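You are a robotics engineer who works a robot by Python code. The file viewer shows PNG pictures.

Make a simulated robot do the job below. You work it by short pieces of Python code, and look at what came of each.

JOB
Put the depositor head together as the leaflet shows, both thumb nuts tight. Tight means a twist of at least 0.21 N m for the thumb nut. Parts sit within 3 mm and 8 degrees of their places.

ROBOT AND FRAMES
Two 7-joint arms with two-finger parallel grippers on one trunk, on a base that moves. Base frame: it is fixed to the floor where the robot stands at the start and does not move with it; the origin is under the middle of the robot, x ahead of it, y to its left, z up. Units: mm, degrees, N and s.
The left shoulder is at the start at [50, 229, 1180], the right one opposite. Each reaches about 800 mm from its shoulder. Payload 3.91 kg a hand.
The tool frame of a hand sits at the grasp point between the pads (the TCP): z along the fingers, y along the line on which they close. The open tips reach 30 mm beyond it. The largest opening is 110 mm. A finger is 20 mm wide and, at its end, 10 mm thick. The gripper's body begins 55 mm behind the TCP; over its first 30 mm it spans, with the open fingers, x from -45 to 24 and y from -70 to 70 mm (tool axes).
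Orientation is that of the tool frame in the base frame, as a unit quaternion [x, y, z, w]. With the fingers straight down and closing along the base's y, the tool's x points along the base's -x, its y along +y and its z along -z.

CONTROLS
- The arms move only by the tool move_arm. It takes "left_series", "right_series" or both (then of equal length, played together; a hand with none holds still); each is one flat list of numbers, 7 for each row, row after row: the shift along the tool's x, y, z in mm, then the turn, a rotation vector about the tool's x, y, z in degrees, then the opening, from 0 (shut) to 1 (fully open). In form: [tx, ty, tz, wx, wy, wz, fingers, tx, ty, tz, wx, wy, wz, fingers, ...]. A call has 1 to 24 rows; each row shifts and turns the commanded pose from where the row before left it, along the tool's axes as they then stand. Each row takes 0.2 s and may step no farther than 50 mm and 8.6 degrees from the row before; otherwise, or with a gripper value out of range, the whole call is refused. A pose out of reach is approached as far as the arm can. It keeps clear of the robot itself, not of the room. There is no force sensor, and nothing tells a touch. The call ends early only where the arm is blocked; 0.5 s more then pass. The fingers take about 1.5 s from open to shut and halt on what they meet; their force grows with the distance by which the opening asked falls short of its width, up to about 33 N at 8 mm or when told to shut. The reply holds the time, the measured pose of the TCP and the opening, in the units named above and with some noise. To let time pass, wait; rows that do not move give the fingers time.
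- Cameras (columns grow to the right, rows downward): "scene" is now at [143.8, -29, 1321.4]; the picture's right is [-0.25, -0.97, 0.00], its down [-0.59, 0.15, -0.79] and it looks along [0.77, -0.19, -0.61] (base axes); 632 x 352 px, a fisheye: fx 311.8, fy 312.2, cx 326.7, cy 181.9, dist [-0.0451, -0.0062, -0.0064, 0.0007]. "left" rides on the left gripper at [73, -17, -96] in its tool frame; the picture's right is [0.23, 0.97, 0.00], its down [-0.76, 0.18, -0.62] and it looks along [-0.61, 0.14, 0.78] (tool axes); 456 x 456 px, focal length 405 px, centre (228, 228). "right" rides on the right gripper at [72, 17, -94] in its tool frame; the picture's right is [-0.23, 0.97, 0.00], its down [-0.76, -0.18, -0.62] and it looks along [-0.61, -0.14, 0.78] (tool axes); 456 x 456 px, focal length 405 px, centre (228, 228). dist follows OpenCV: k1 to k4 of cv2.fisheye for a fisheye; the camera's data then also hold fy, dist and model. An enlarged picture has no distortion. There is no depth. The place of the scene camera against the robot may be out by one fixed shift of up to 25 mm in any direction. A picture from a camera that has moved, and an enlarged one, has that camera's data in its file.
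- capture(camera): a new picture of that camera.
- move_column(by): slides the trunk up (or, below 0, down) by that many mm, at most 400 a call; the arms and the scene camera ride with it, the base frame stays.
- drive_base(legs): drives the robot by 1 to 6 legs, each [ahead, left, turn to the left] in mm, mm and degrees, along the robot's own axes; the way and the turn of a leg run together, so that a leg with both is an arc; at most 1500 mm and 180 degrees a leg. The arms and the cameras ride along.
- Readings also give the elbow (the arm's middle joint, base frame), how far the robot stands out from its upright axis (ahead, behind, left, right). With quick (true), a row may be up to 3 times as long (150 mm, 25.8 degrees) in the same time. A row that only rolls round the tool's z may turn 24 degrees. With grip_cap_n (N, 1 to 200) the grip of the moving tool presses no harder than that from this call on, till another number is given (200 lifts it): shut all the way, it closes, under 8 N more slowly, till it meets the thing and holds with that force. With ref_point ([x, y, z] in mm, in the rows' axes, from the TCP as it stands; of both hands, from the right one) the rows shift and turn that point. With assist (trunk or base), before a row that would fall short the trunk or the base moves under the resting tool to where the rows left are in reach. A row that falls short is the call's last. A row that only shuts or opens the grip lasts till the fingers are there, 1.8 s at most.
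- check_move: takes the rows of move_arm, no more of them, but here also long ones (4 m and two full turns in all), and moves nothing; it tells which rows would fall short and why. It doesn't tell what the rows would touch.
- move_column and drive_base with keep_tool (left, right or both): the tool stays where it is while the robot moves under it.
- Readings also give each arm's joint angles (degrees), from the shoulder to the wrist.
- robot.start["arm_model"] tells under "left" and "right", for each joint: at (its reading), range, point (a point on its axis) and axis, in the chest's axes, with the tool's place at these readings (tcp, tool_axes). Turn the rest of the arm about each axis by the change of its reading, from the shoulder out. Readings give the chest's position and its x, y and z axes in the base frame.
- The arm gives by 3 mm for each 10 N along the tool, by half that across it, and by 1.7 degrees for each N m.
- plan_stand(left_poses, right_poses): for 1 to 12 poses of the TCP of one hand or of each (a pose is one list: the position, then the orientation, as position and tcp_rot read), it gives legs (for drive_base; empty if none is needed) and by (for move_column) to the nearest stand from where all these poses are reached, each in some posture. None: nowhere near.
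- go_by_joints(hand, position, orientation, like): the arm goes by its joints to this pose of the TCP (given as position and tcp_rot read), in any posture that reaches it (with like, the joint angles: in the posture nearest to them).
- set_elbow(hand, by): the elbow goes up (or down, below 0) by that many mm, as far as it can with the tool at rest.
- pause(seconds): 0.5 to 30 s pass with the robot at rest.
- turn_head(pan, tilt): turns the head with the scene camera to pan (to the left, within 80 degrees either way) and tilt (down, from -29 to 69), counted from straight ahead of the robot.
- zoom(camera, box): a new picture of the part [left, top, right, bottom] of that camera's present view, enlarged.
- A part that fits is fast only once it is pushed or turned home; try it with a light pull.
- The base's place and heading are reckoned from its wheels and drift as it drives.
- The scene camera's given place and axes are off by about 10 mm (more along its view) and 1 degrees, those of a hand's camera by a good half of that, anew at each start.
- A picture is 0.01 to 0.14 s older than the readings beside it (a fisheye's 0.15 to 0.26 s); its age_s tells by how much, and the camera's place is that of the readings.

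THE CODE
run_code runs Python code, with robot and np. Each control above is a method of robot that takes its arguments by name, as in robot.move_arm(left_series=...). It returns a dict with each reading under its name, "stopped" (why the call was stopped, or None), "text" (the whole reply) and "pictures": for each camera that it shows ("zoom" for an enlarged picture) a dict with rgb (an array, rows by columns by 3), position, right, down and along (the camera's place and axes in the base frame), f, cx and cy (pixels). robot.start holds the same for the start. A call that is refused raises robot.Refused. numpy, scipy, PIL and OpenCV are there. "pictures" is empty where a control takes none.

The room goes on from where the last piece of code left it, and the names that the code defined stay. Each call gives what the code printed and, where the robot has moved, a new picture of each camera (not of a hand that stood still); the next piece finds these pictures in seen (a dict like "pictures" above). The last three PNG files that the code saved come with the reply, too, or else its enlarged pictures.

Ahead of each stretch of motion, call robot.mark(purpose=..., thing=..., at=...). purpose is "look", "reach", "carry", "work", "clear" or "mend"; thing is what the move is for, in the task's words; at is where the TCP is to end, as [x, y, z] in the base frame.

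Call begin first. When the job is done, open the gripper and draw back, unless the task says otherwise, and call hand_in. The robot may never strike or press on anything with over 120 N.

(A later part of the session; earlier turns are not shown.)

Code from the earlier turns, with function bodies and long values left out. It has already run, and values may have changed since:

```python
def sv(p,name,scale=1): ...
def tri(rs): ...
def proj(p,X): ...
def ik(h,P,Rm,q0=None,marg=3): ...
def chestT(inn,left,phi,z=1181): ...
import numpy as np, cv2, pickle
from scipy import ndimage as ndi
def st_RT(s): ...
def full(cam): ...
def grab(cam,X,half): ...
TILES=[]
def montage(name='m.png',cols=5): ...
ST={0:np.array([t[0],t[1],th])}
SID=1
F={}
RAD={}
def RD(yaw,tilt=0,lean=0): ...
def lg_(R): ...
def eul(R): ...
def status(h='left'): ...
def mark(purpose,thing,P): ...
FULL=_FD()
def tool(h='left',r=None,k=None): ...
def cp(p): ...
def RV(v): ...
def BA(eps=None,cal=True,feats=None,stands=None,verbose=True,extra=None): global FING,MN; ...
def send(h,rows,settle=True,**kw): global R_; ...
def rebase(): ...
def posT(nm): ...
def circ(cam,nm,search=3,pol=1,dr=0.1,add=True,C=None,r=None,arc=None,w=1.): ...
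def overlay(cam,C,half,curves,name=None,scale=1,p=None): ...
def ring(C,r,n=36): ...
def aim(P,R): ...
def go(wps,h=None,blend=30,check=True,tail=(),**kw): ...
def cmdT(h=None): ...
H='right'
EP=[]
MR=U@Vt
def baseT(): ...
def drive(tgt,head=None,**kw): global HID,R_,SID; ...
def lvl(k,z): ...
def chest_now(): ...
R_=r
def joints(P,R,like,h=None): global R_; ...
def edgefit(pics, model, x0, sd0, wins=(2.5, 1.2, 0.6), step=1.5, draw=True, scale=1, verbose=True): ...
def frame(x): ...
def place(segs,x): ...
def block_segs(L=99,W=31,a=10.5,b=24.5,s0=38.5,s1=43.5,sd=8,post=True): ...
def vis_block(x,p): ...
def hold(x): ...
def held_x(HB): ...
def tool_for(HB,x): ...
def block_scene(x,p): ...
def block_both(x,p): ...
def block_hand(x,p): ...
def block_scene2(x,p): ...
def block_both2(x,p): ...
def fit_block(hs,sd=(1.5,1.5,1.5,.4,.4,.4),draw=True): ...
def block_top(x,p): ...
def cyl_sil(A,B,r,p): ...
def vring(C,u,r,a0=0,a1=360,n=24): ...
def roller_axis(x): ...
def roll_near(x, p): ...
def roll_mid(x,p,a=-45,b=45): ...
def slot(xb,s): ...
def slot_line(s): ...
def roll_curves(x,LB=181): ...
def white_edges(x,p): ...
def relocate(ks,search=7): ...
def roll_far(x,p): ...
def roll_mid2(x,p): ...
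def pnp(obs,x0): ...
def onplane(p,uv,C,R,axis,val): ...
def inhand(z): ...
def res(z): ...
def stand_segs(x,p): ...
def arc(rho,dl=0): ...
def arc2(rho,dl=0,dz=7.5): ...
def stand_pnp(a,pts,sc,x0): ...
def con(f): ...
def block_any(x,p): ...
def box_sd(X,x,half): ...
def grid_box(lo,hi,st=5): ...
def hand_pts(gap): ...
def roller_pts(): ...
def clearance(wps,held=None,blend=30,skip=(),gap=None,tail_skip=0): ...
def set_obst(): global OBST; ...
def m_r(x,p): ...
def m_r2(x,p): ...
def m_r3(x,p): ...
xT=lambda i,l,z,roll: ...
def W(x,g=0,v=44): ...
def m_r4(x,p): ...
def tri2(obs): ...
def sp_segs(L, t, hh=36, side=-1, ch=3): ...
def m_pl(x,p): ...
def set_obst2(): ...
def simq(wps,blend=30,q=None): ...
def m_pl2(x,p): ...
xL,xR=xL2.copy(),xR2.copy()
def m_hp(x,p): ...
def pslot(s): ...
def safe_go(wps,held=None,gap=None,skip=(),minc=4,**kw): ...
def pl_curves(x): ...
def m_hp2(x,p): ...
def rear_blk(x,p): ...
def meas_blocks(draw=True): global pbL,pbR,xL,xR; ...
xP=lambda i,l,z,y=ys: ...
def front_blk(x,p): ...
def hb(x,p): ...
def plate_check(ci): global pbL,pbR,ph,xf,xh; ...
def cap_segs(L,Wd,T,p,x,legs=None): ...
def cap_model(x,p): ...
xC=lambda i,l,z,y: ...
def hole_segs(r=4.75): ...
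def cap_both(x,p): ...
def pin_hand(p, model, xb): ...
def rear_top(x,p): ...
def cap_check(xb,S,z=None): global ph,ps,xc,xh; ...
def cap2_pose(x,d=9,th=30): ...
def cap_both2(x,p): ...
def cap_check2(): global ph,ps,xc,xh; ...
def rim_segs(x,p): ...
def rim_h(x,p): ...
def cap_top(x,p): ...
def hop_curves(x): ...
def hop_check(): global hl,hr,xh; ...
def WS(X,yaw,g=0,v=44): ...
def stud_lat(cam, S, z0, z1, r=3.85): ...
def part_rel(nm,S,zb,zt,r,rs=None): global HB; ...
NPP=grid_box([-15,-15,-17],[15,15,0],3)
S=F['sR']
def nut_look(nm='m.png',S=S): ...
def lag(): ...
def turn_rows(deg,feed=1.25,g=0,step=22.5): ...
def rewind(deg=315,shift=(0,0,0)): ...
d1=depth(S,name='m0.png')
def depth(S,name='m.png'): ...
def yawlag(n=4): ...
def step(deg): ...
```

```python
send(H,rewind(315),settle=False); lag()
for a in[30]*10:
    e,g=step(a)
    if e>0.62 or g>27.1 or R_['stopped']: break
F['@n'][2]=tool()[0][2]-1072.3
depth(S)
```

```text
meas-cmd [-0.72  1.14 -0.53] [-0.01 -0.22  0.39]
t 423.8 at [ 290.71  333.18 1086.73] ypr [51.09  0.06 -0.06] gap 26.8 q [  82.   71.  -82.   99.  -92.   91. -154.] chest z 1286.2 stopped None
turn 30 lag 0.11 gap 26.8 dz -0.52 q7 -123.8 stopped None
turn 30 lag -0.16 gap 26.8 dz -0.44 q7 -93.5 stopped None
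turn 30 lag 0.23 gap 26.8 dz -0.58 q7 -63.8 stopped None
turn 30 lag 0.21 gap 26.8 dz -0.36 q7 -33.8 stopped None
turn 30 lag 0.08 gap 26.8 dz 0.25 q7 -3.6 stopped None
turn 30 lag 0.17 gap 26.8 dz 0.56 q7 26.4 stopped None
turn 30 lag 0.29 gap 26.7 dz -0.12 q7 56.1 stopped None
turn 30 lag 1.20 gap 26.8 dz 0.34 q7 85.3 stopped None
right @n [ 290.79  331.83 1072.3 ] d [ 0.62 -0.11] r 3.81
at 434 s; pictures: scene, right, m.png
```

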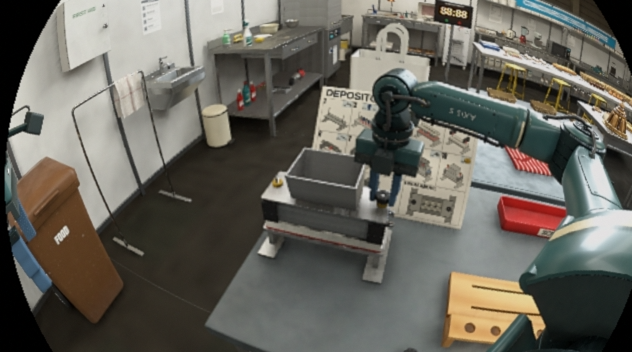

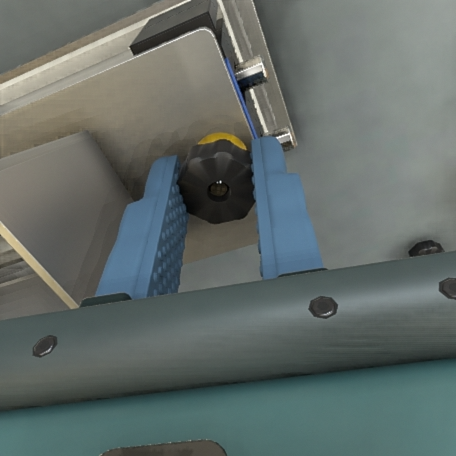

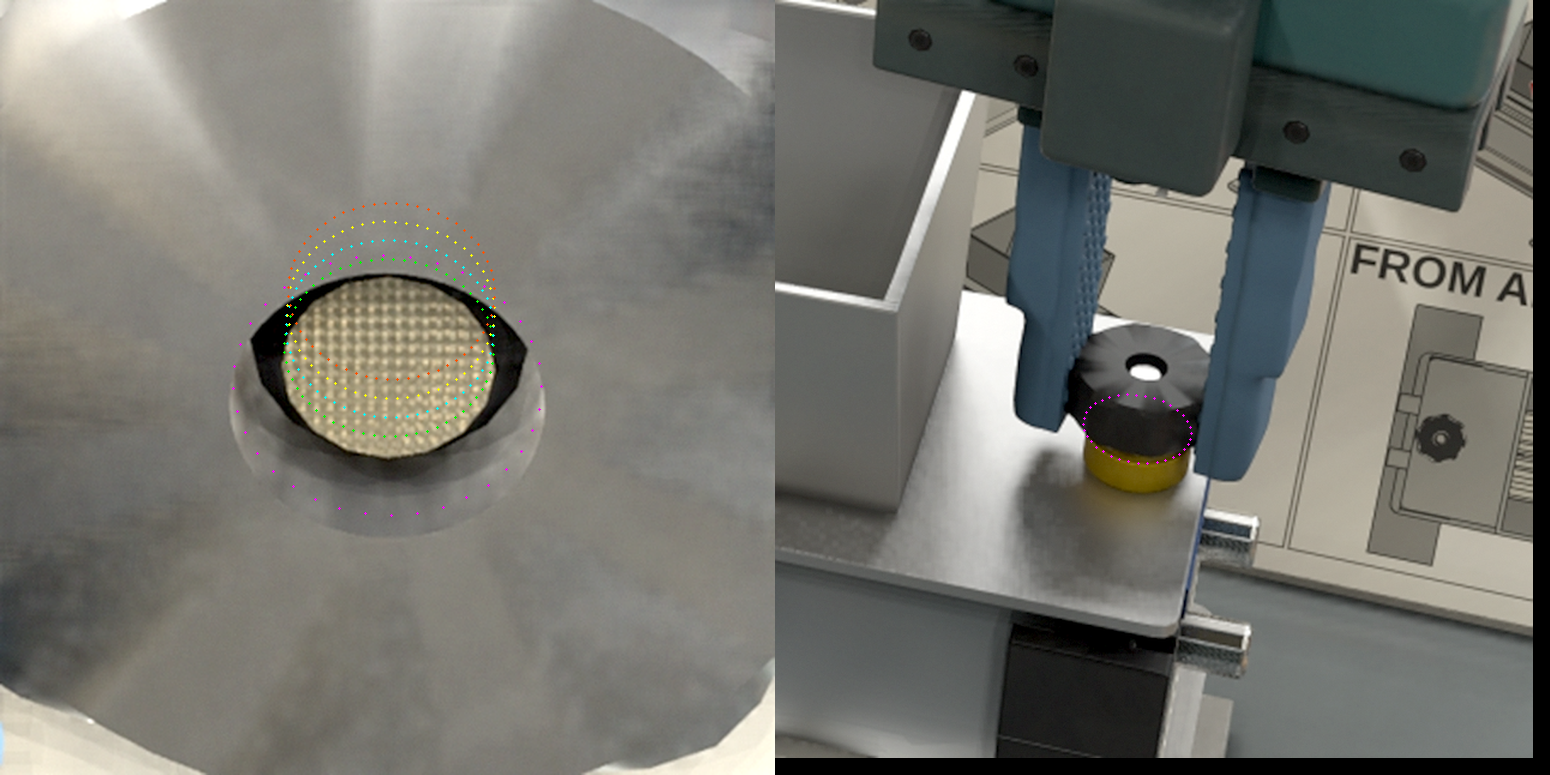

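```python
def avg_yaw(n=5):
    ys=[]
    for i in range(n):
        p=full(H); Rc=p['Rn']@MR.T; ys.append(eul(st_RT(ST[SID])[0]@Rc)[0])
    return np.mean(ys),np.std(ys)
def cam_yaw():
    # true heading of the hand from the flange's long edges in the hand picture
    p=full(H); return p
a=avg_yaw(); pA=full(H); qa=R_['right_joint angles'][6]
send(H,[[0]*6+[38/110.]]); lag()
b=avg_yaw(); pB=full(H); qb=R_['right_joint angles'][6]
print(a,b,qa,qb,'spring-back %.2f deg = %.2f N m'%(a[0]-b[0],(a[0]-b[0])/1.7))
sv(grab('scene',F['sR']-[0,0,10],25),'s.png',1.4)
```

```text
meas-cmd [-0.85 -0.47  0.06] [-0.   -0.27  0.11]
t 435.3 at [ 290.58  331.57 1086.48] ypr [170.81  -0.03  -0.01] gap 37.8 q [ 81.  71. -81.  99. -93.  91.  86.] chest z 1285.7 stopped None
(np.float64(171.93157513734712), np.float64(0.0)) (np.float64(170.80865850907412), np.float64(0.0)) 85.3 86.4 spring-back 1.12 deg = 0.66 N m
at 435 s; pictures: scene, right, s.png
```

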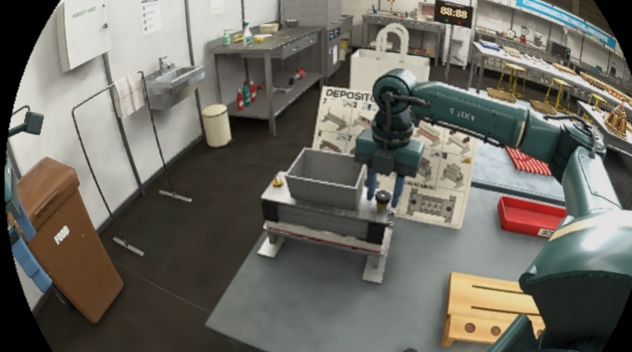

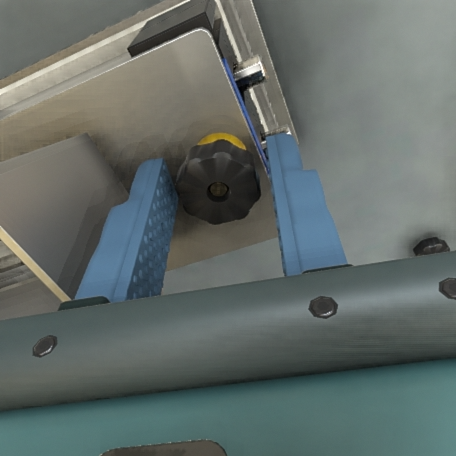

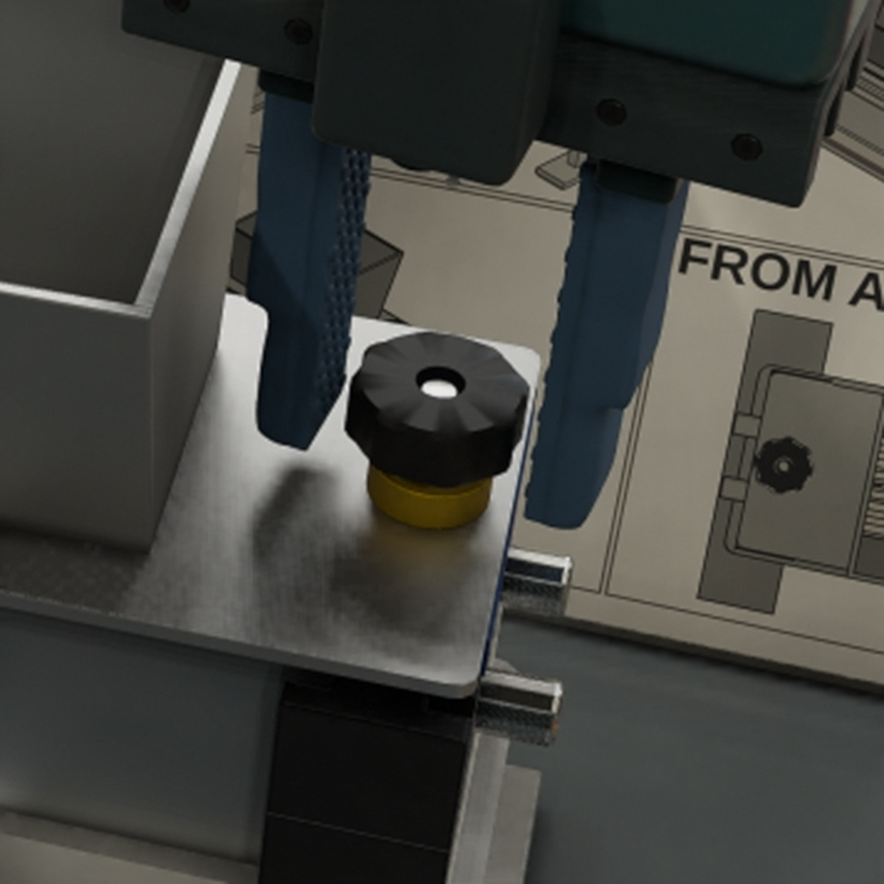

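```python
OBST['nutR']=([*lvl('sR',1066),0,0,0],[11,11,6])
b=baseT(); tgt=(-381,346,b[2]); db=np.array([tgt[0]-b[0],tgt[1]-b[1],0]); n1=F['nut1']
P0,R0=cmdT(); Rg=RD(-90.7)
wps=[(P0+[0,0,34],R0,38,25),([240,265,1105],RD(-160),42),(np.array([n1[0],n1[1],1000])-db,Rg,46)]
simq(wps)
c,Rc=chestT(*tgt,1283)
for P,R,q0 in[([58.5,217,933],Rg,[80,90,-110,135,-100,60,30]),([288,548,1090],RD(45),[85,30,-85,57,-96,95,-150])]:
    q_,e=ik(H,Rc.T@(np.array(P)-c),Rc.T@R,q0=q0); print(q_.round(),round(e,1))
mark('clear','thumb nut',P0+[0,0,34])
safe_go(wps,minc=3)
mark('reach','thumb nut',[n1[0],n1[1],933])
drive(tgt)
sv(FULL['scene'],'s.png',2)
```

```text
[ 291.  332. 1101.] [ 82.  71. -79.  98. -92.  94.  86.] 0.0
[ 286.  325. 1118.] [ 84.  72. -78. 100. -91.  96.  84.] 0.0
[ 273.  309. 1115.] [ 83.  76. -78. 105. -90.  95.  78.] 0.0
[ 260.  291. 1111.] [ 82.  80. -78. 110. -90.  94.  71.] 0.0
[ 247.  274. 1106.] [ 81.  84. -78. 114. -90.  93.  64.] 0.0
[ 235.  257. 1098.] [ 80.  88. -79. 119. -90.  91.  57.] 0.0
[ 223.  240. 1087.] [ 78.  91. -80. 122. -91.  88.  49.] 0.0
[ 212.  224. 1076.] [ 76.  95. -81. 125. -92.  85.  41.] 0.0
[ 201.  208. 1064.] [ 74.  99. -82. 128. -93.  82.  33.] 0.0
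[ 190.  191. 1052.] [ 71. 103. -83. 131. -95.  79.  24.] 0.0
[ 179.  175. 1041.] [ 69. 106. -85. 133. -97.  75.  16.] 0.0
[ 168.  159. 1029.] [ 66. 109. -87. 136. -99.  71.   7.] 0.0
[ 157.  142. 1017.] [  64.  113.  -90.  137. -101.   67.   -1.] 0.0
[ 145.  126. 1006.] [  61.  115.  -92.  139. -104.   62.   -9.] 0.0
[ 140.  118. 1000.] [  59.  117.  -93.  139. -106.   60.  -13.] 0.0
[  69.  108. -114.  132. -118.   55.   -8.] 0.0
[  86.   43.  -82.   56.  -95.   93. -163.] 0.0
clearance (mm,row of 15): [(('hand', 'nutR'), (5.8, 1.2)), (('hand', 'hopperUp'), (7.7, 0.2)), (('hand', 'spR'), (10.7, 0.2)), (('hand', 'flange'), (12.7, 0.2)), (('hand', 'studR'), (14.0, 1.2)), (('hand', 'capR'), (15.7, 0.2)), (('hand', 'blockR'), (23.8, 0.2)), (('hand', 'rack2'), (24.0, 15.0))]
ep 144 15 rows; meas-cmd [-1.43 -1.27 -0.73] [-0.09 -0.14  0.31]
t 439.4 at [138.46 116.72 999.27] ypr [-90.39  -0.09  -0.14] gap 45.8 q [  70.  118. -102.  139. -107.   64.  -15.] chest z 1285.7 stopped None
from [-299.6  246.8   49.7] leg [ 23.  126.2   0. ]
stopped None []
base [-378.2  346.7   49.8]
t 441.8 at [ 57.08 215.56 998.69] ypr [-90.45  -0.1   -0.15] gap 45.8 q [  70.  118. -102.  139. -107.   64.  -16.] chest z 1286.5 stopped None
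at 442 s; pictures: scene, right, left, s.png
```

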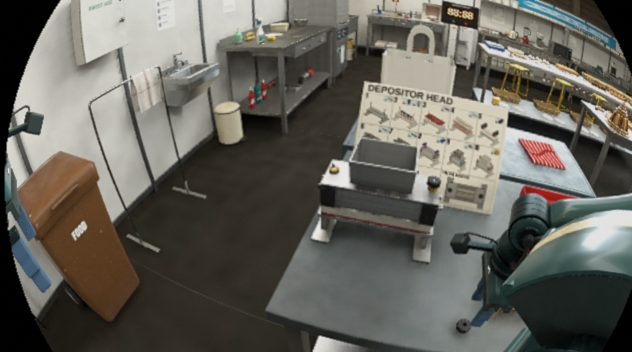

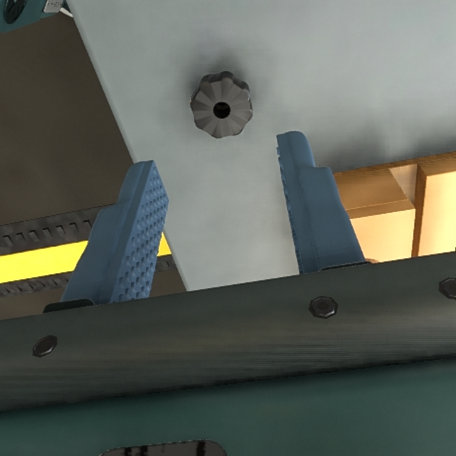

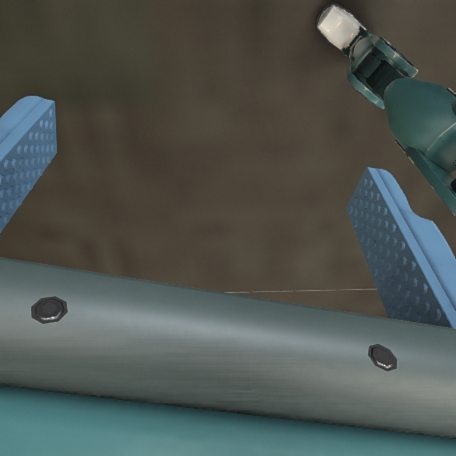

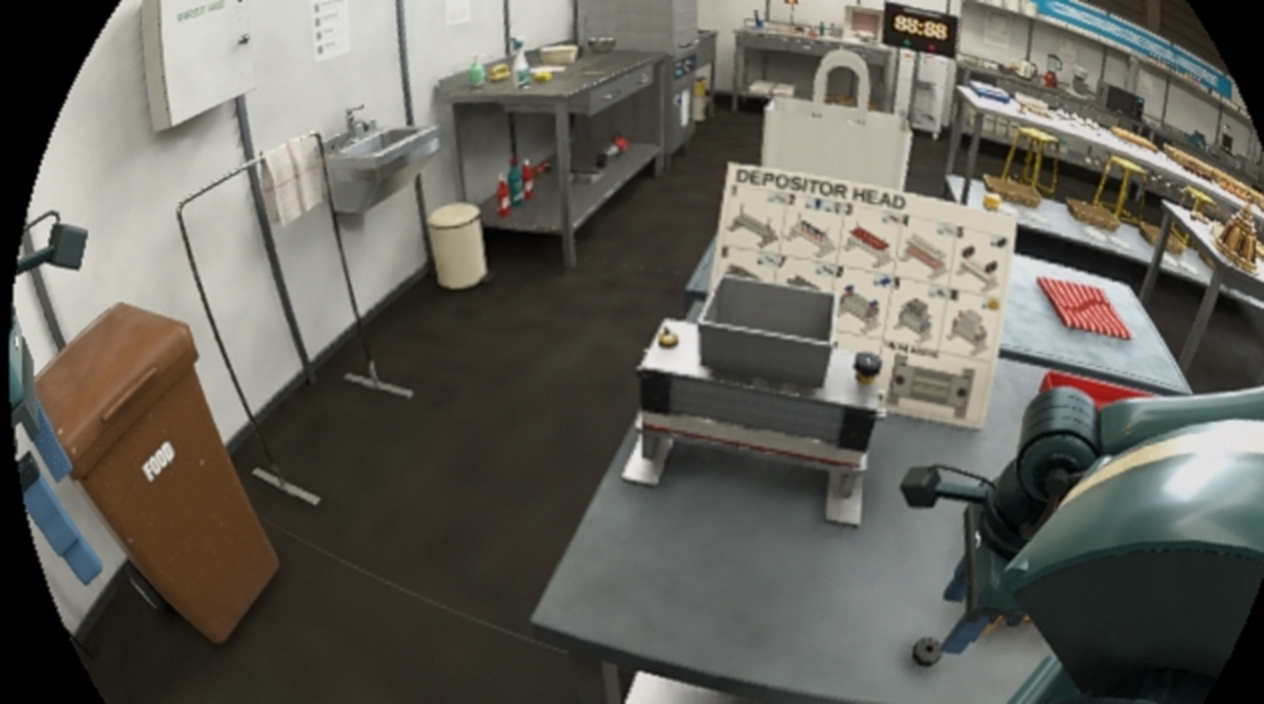

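```python
F['nR']=np.array([290.45,332.1,1071.7]); RAD['nR']=4.1; F['spL']=np.array([288.3,548.0,1055.6]); RAD['spL']=11
TILES.clear()
circ('scene','nut1',search=6,dr=.08,pol=1); circ(H,'nut1',search=6,dr=.06,pol=1)
c1=circ('scene','spL',search=6,dr=.03,pol=0,add=False)
pb=[grab('scene',[270,c,1025],50) for c in(548,332)]
o=[edgefit([p],front_blk,xb,[3,3,.02,.05,.02,.02],wins=(4,2,1,.6))[:2]-xb[:2] for p,xb in zip(pb,(xL,xR))]; print(o)
montage('m.png',3)
```

```text
scene nut1 [ 57.55 218.18 916.97] d [-0.97  1.  ] r 4.21
right nut1 [ 58.15 218.61 916.97] d [-0.37  1.42] r 4.34
scene spL [ 287.18  548.74 1055.6 ] d [-1.12  0.74] r 10.90
edgefit [ 286.83  549.02 1036.37    1.55    0.03    0.  ] sd [0.1  0.08 0.02 0.05 0.02 0.02] n [(124, 138)] med 0.14
edgefit [ 289.37  333.47 1036.24    0.82    0.05    0.  ] sd [0.09 0.07 0.02 0.05 0.02 0.02] n [(127, 136)] med 0.11
[array([-0.86,  0.3 ]), array([-0.98,  1.3 ])]
at 442 s; pictures: m.png
```

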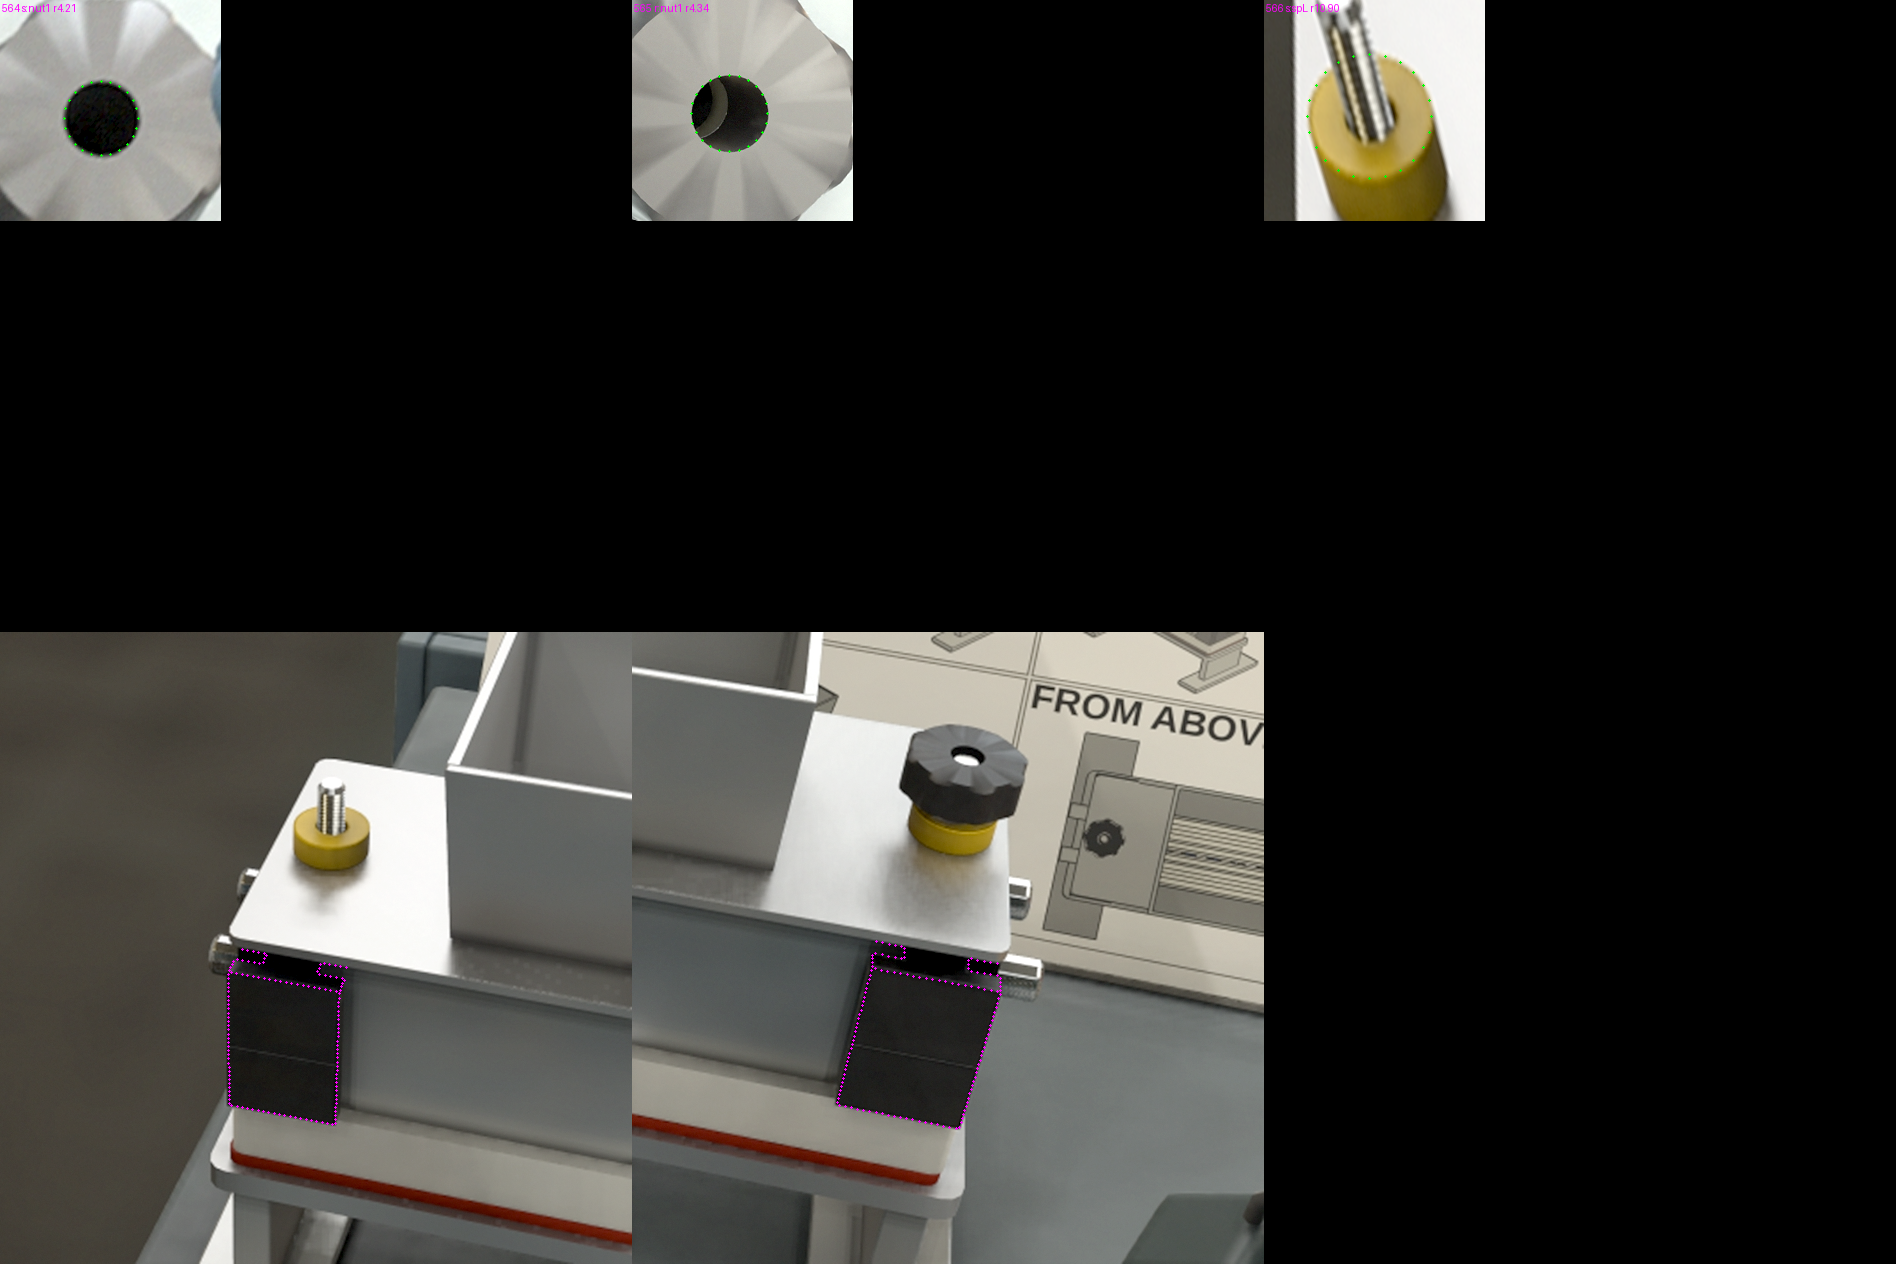

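```python
circ('scene','spL',search=3,dr=.03,pol=0); BA(eps=[len(EP)-1],cal=False,feats=[],stands=[SID]); rebase()
n1=F['nut1'].copy(); n1[2]=916.8
go([([n1[0],n1[1],953],Rg,44,22)])
TILES.clear(); c=circ(H,'nut1',search=4,dr=.06,pol=1,add=False,C=n1)
P,R=aim([c[0],c[1],933.2],Rg)
go([(P,R,42,12)],tail=[0])
c=circ(H,'nut1',search=3,dr=.06,pol=1,add=False,C=n1); cs=circ('scene','nut1',search=3,dr=.1,pol=1,add=False,C=n1)
P,R=tool(); F['@n']=R.T@(c-P); print(F['@n'], R_['right_finger_gap'])
overlay(H,c,24,[ring(c,4.3)],scale=1.2); montage('m.png',2)
```

```text
scene spL [ 287.16  548.73 1055.6 ] d [-1.14  0.73] r 10.91
rms 0.01 worst [(145, 's', 'nut1', 0.01), (145, 'r', 'nut1', 0.0), (145, 's', 'spL', 0.0)]
tool [ 57.39 214.01 998.63] [-90.45  -0.02  -0.19] sd [0.5  0.52 0.55 0.08 0.08 0.08] dl [-0.82 -0.82  0.83  0.03 -0.11  0.08] stand [-489.16  134.9    11.81]
ep 146 3 rows; meas-cmd [ 0.45 -1.74  0.79] [-0.06 -0.15  0.23]
t 444.1 at [ 58.97 215.45 953.79] ypr [-90.47  -0.06  -0.15] gap 43.9 q [  68.  111. -109.  135. -115.   57.  -10.] chest z 1286.5 stopped None
right nut1 [ 58.97 215.82 916.8 ] d [ 0.45 -1.36] r 4.36
ep 147 4 rows; meas-cmd [ 0.35  0.56 -0.88] [-0.06 -0.2   0.05]
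t 446.3 at [ 58.88 218.12 931.53] ypr [-90.65  -0.06  -0.2 ] gap 26.9 q [  67.  108. -112.  132. -119.   53.   -7.] chest z 1286.5 stopped None
right nut1 [ 59.22 217.45 916.8 ] d [0.69 0.26] r 4.36
scene nut1 [ 58.94 216.95 916.8 ] d [ 0.41 -0.24] r 3.72
[-0.65  0.3  14.73] 26.9
at 446 s; pictures: scene, right, m.png
```

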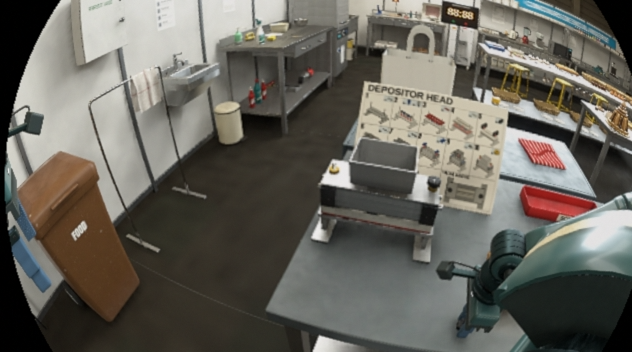

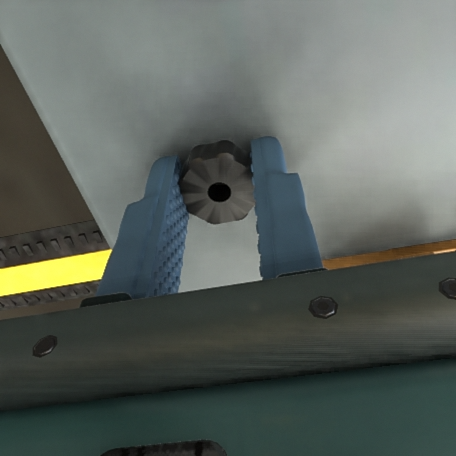

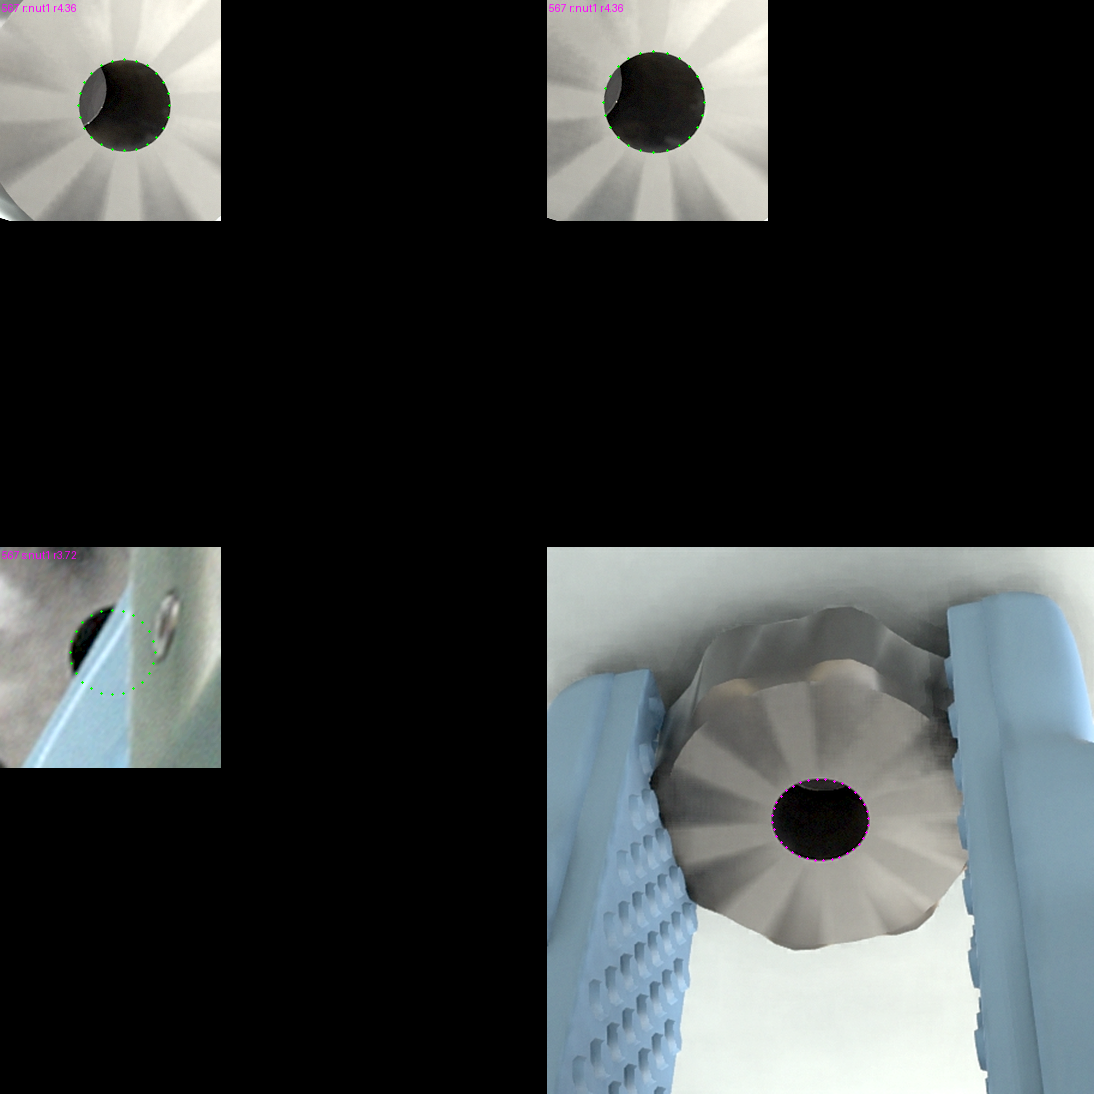

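```python
HB=(F['@n'].copy(),np.diag([1,-1,-1.])); S=F['sL']; P0,R0=cmdT()
wps=[(P0+[2,8,55],R0,0,35),WS([185,545,1098],22),WS([S[0]-12,S[1]+4,1106],42),WS([S[0]+.7,S[1],1091.5],42,0,12)]
simq(wps)
mark('carry','thumb nut',[S[0],S[1],1098])
safe_go(wps,held=NPP,gap=29,skip=('table',),minc=4)
TILES.clear()
cs=circ('scene','spL',search=3,dr=.03,pol=0,add=False); ch=circ(H,'spL',search=3,dr=.03,pol=0,add=False,arc=(30,150)); TILES.clear()
print(posT('@n'))
overlay(H,S,25,[ring(S,3),ring(F['spL'],11),ring(posT('@n'),4.3)],scale=1.6); overlay('scene',S,25,[ring(S,3),ring(F['spL'],11),ring(posT('@n'),4.3)],scale=1.6); montage('m1.png',1)
```

```text
[ 59. 221. 953.] [  68.  110. -109.  134. -115.   57.   -9.] 0.0
[ 63. 231. 984.] [  69.  112. -103.  137. -109.   63.  -11.] 0.0
[ 70. 249. 997.] [  70.  109.  -99.  137. -107.   67.  -17.] 0.0
[  78.  271. 1005.] [  71.  105.  -96.  135. -104.   70.  -23.] 0.0
[  87.  293. 1014.] [  71.  100.  -92.  133. -102.   73.  -29.] 0.0
[  95.  315. 1023.] [  71.   96.  -88.  131. -100.   76.  -35.] 0.0
[ 104.  337. 1031.] [ 72.  91. -86. 128. -99.  79. -41.] 0.0
[ 113.  360. 1040.] [ 73.  87. -84. 125. -97.  81. -48.] 0.0
[ 121.  382. 1049.] [ 74.  82. -82. 122. -96.  84. -55.] 0.0
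[ 130.  404. 1058.] [ 75.  78. -81. 118. -95.  86. -63.] 0.0
[ 139.  426. 1066.] [ 76.  74. -80. 114. -95.  89. -70.] 0.0
[ 147.  448. 1075.] [ 78.  69. -79. 110. -94.  91. -79.] 0.0
[ 156.  471. 1084.] [ 79.  65. -78. 105. -94.  93. -87.] 0.0
[ 164.  493. 1092.] [ 80.  61. -78. 100. -94.  94. -96.] 0.0
[ 173.  515. 1101.] [  81.   56.  -78.   94.  -94.   96. -105.] 0.0
[ 184.  534. 1109.] [  83.   53.  -78.   89.  -94.   97. -115.] 0.0
[ 209.  546. 1115.] [  85.   50.  -79.   81.  -94.   97. -127.] 0.0
[ 244.  549. 1118.] [  92.   47.  -90.   70.  -89.   92. -142.] 0.0
[ 277.  551. 1118.] [  93.   44.  -91.   60.  -88.   92. -157.] 0.0
[ 285.  548. 1111.] [  93.   44.  -92.   58.  -88.   91. -158.] 0.0
[ 289.  547. 1106.] [  92.   43.  -92.   57.  -88.   90. -159.] 0.0
clearance (mm,row of 21): [(('held', 'studL'), (4.5, 21.0)), (('hand', 'studL'), (10.4, 21.0)), (('hand', 'hopperUp'), (12.9, 17.6)), (('held', 'spL'), (18.9, 21.0)), (('hand', 'spL'), (20.8, 21.0)), (('held', 'hopperUp'), (21.8, 21.0))]
ep 148 21 rows; meas-cmd [-0.46 -0.35 -0.81] [ 0.08 -0.33 -0.2 ]
t 451.4 at [ 288.29  546.91 1105.42] ypr [41.8  -0.3   0.16] gap 26.9 q [  88.   44.  -84.   57.  -94.   93. -159.] chest z 1286.5 stopped None
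scene spL [ 287.73  547.3  1055.6 ] d [-0.57 -0.7 ] r 10.87
right spL [ 284.37  545.68 1055.6 ] d [-3.93 -2.32] r 10.43
[ 288.67  547.59 1090.69]
at 451 s; pictures: scene, right
```

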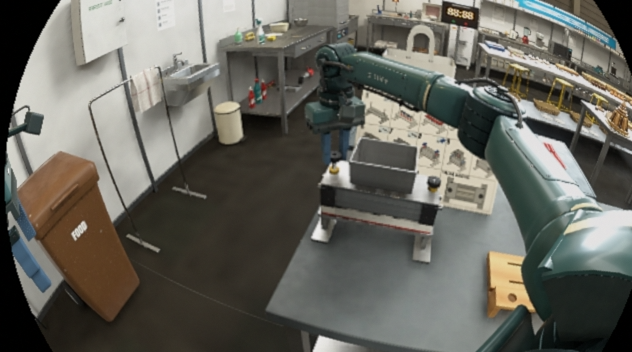

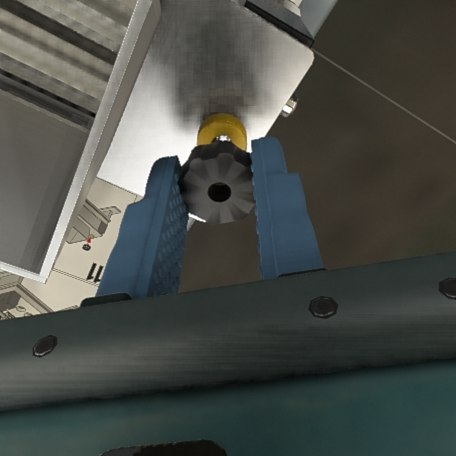

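```python
TILES.clear()
cn=circ('scene','@n',search=3,dr=.1,pol=1,add=False,r=4.1); circ(H,'@n',search=3,dr=.06,pol=1,add=False); TILES.clear()
overlay(H,S,25,[ring(S,3),ring(F['spL'],11),ring(posT('@n'),4.3),ring(F['spL'],3.9)],scale=1.9); overlay('scene',S,25,[ring(S,3),ring(F['spL'],11),ring(posT('@n'),4.3)],scale=1.4); montage('m.png',2)
```

```text
scene @n [ 288.89  547.6  1090.69] d [0.22 0.01] r 4.02
right @n [ 288.68  547.6  1090.69] d [0.01 0.01] r 4.37
at 451 s; pictures: m.png
```

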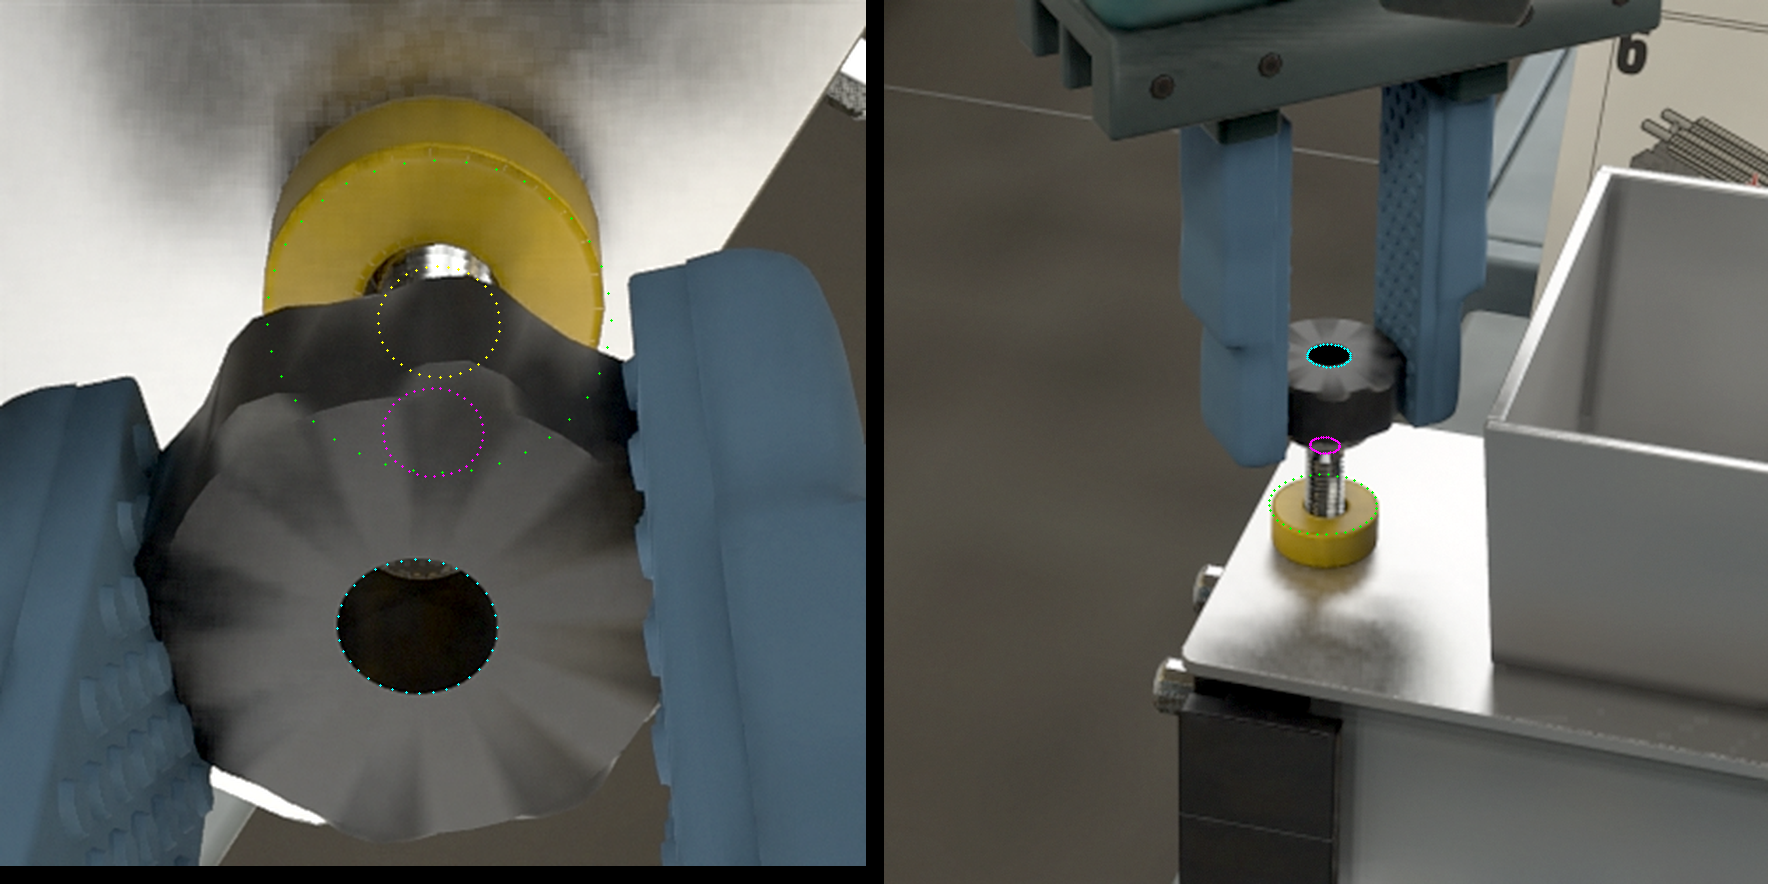

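```python
P0,R0=cmdT(); d=np.array([-.7,-.3,0]); R1=RV([-.05,.25,0])@R0
mark('work','thumb nut',[S[0],S[1],1086])
go([(P0+d+[0,0,-2.5],R1,0,4),(P0+d+[0,0,-9],R1,0,4),(P0+d+[0,0,-15.5],R1,0,3)],blend=1)
print(posT('@n'))
def depth(S,name='m.png',dds=(2,3,4,5)):
    TILES.clear(); X=posT('@n'); c=circ(H,'@n',search=3.5,dr=.06,pol=1,add=False); TILES.clear()
    p=grab(H,c,9)
    curves=[ring(c,4.3)]+[ring(c-[0,0,dd],2.95,n=60) for dd in dds]
    overlay(None,None,None,curves,p=p,scale=1.7); overlay('scene',S,25,[ring([S[0],S[1],1055.6],11),ring(X,4.3)],scale=1.2); montage(name)
depth(S,dds=(5,6,7,8))
```

```text
ep 149 6 rows; meas-cmd [ 0.16  0.31 11.61] [ 0.38 -0.38 -0.3 ]
t 453.3 at [ 288.21  547.27 1102.35] ypr [41.71 -0.32 -0.16] gap 26.9 q [  88.   43.  -84.   56.  -94.   92. -159.] chest z 1285.3 stopped None
[ 288.53  548.01 1087.62]
right @n [ 288.54  548.   1087.62] d [ 0.01 -0.01] r 4.36
at 453 s; pictures: scene, right, m.png
```

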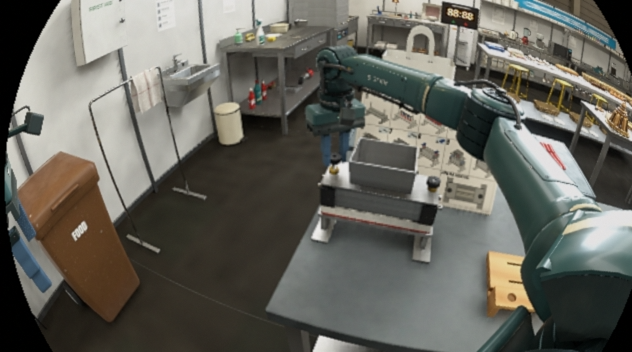

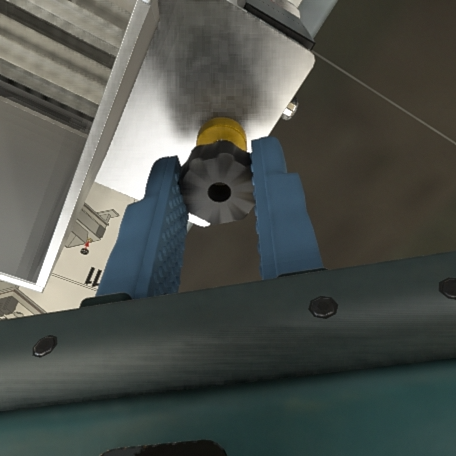

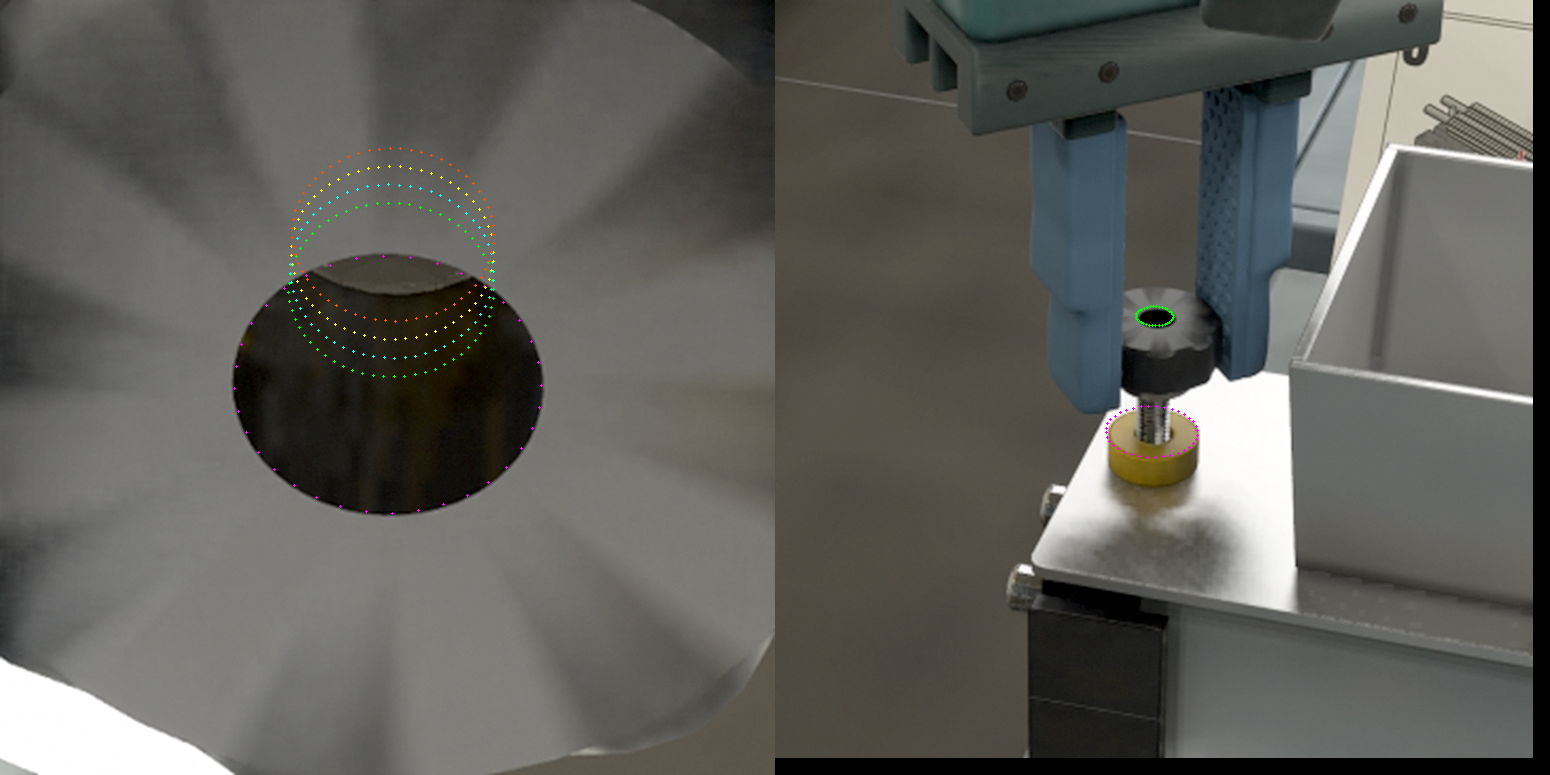

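```python
def nut_vs_stud(S,zs=1055.3,name='m.png'):
    TILES.clear(); out={}
    for cam in(H,'scene'):
        c=circ(cam,'@n',search=3,dr=.1,pol=1,add=False,r=4.25); TILES.pop()
        p=grab(cam,[S[0],S[1],zs],20); o=cp(p)['position']; az=np.degrees(np.arctan2(o[1]-S[1],o[0]-S[0]))
        def m(x,p):
            arc=lambda r,z,a0,a1:[(np.array([x[0]+r*np.cos(u),x[1]+r*np.sin(u),z]),np.array([x[0]+r*np.cos(u+.17),x[1]+r*np.sin(u+.17),z])) for u in np.arange(np.radians(az+a0),np.radians(az+a1),.17)]
            return arc(11,zs-8.2,-75,70)+cyl_sil(np.array([x[0],x[1],zs-7.5]),np.array([x[0],x[1],zs-1]),11,p)
        x=edgefit([p],m,S[:2],[3,3],wins=(2.5,1.2,.6),step=.6,scale=1.3,verbose=False)
        print(cam,'spacer',x.round(2),'az %.0f'%az); out[cam]=(o,c,np.r_[x-S[:2],0])
    X,e=tri([(o-d,(c-o)/np.linalg.norm(c-o)) for o,c,d in out.values()]); print('nut minus spacer',(X-S).round(2),e,'kin z',posT('@n')[2].round(2))
    for cam,(o,c,d) in out.items(): print(cam,'at kin z:',(c-d-S)[:2].round(2))
    montage(name); return X
X=nut_vs_stud(S)
```

```text
right @n [ 288.54  548.   1087.62] d [ 0.01 -0.01] r 4.36
right spacer [288.1  548.09] az -153
scene @n [ 287.61  547.11 1087.62] d [-0.93 -0.9 ] r 3.99
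scene spacer [288.32 547.29] az -165
nut minus spacer [ 1.12  0.29 16.66] [0.0, 0.0] kin z 1087.62
right at kin z: [ 0.43 -0.09]
scene at kin z: [-0.71 -0.18]
at 453 s; pictures: m.png
```

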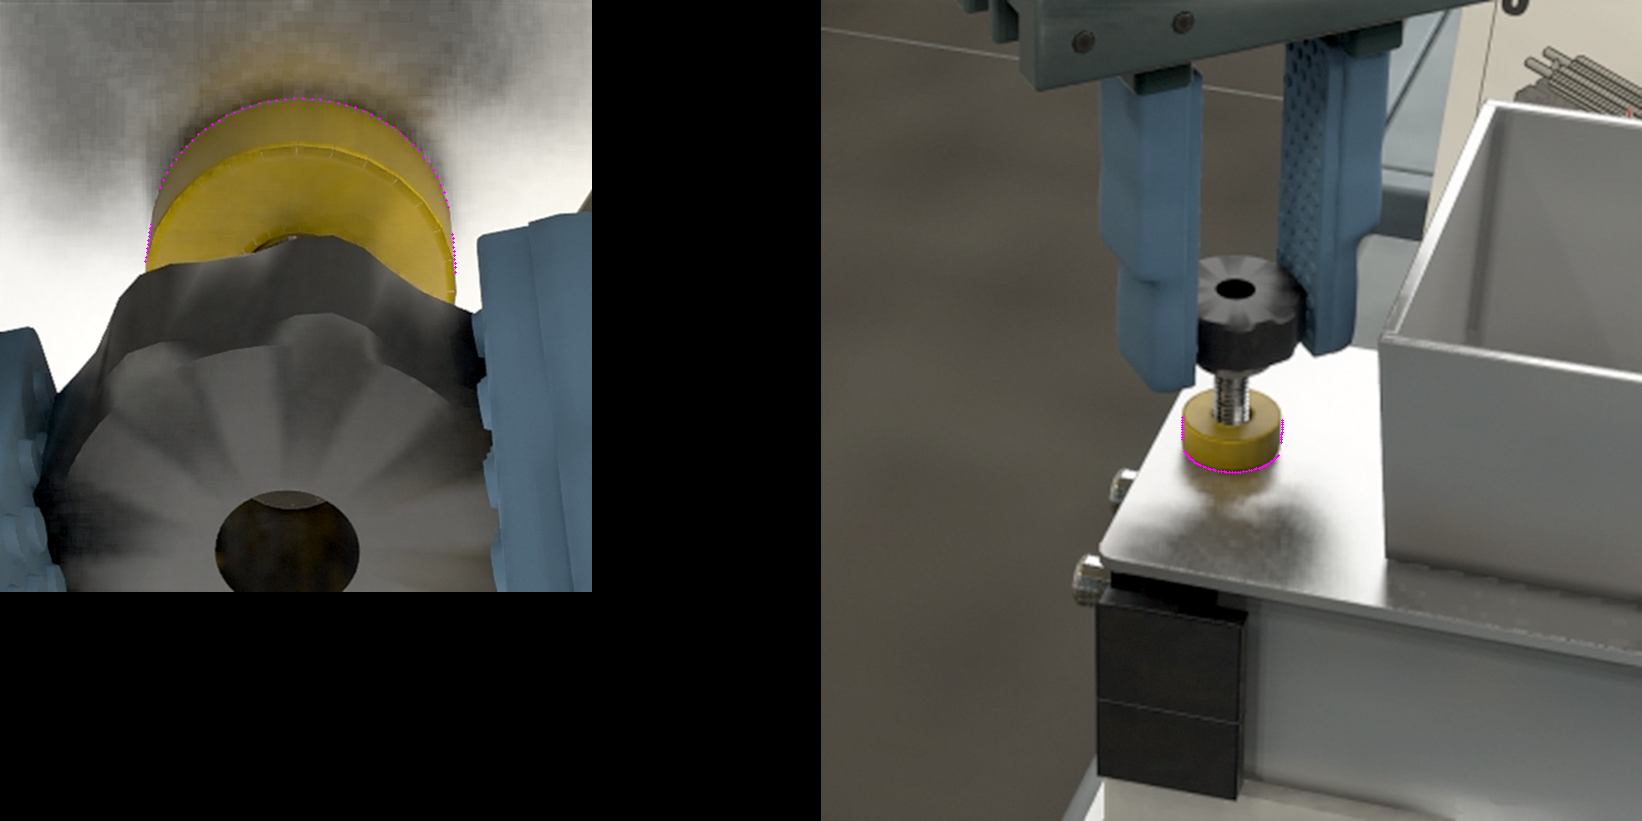

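```python
mark('mend','thumb nut',[S[0],S[1],1092])
P0,R0=cmdT()
go([(P0+[0,0,13.5],R0,0,14),(P0+[-1.0,0,14.3],R0,0,2)],blend=.1)
X=nut_vs_stud(S)
```

```text
ep 150 3 rows; meas-cmd [ 0.29  0.53 -0.45] [ 0.02 -0.15 -0.25]
t 455.0 at [ 287.34  547.48 1104.58] ypr [41.75  0.1  -0.04] gap 26.9 q [  88.   44.  -84.   57.  -94.   93. -159.] chest z 1284.3 stopped None
right @n [ 287.58  548.08 1089.85] d [-0.02 -0.05] r 4.36
right spacer [288.57 548.38] az -154
scene @n [ 286.91  547.06 1089.85] d [-0.7  -1.07] r 4.00
scene spacer [288.31 547.45] az -165
nut minus spacer [-0.75 -0.2  19.64] [0.0, 0.0] kin z 1089.85
right at kin z: [-0.99 -0.31]
scene at kin z: [-1.4  -0.39]
at 455 s; pictures: scene, m.png
```

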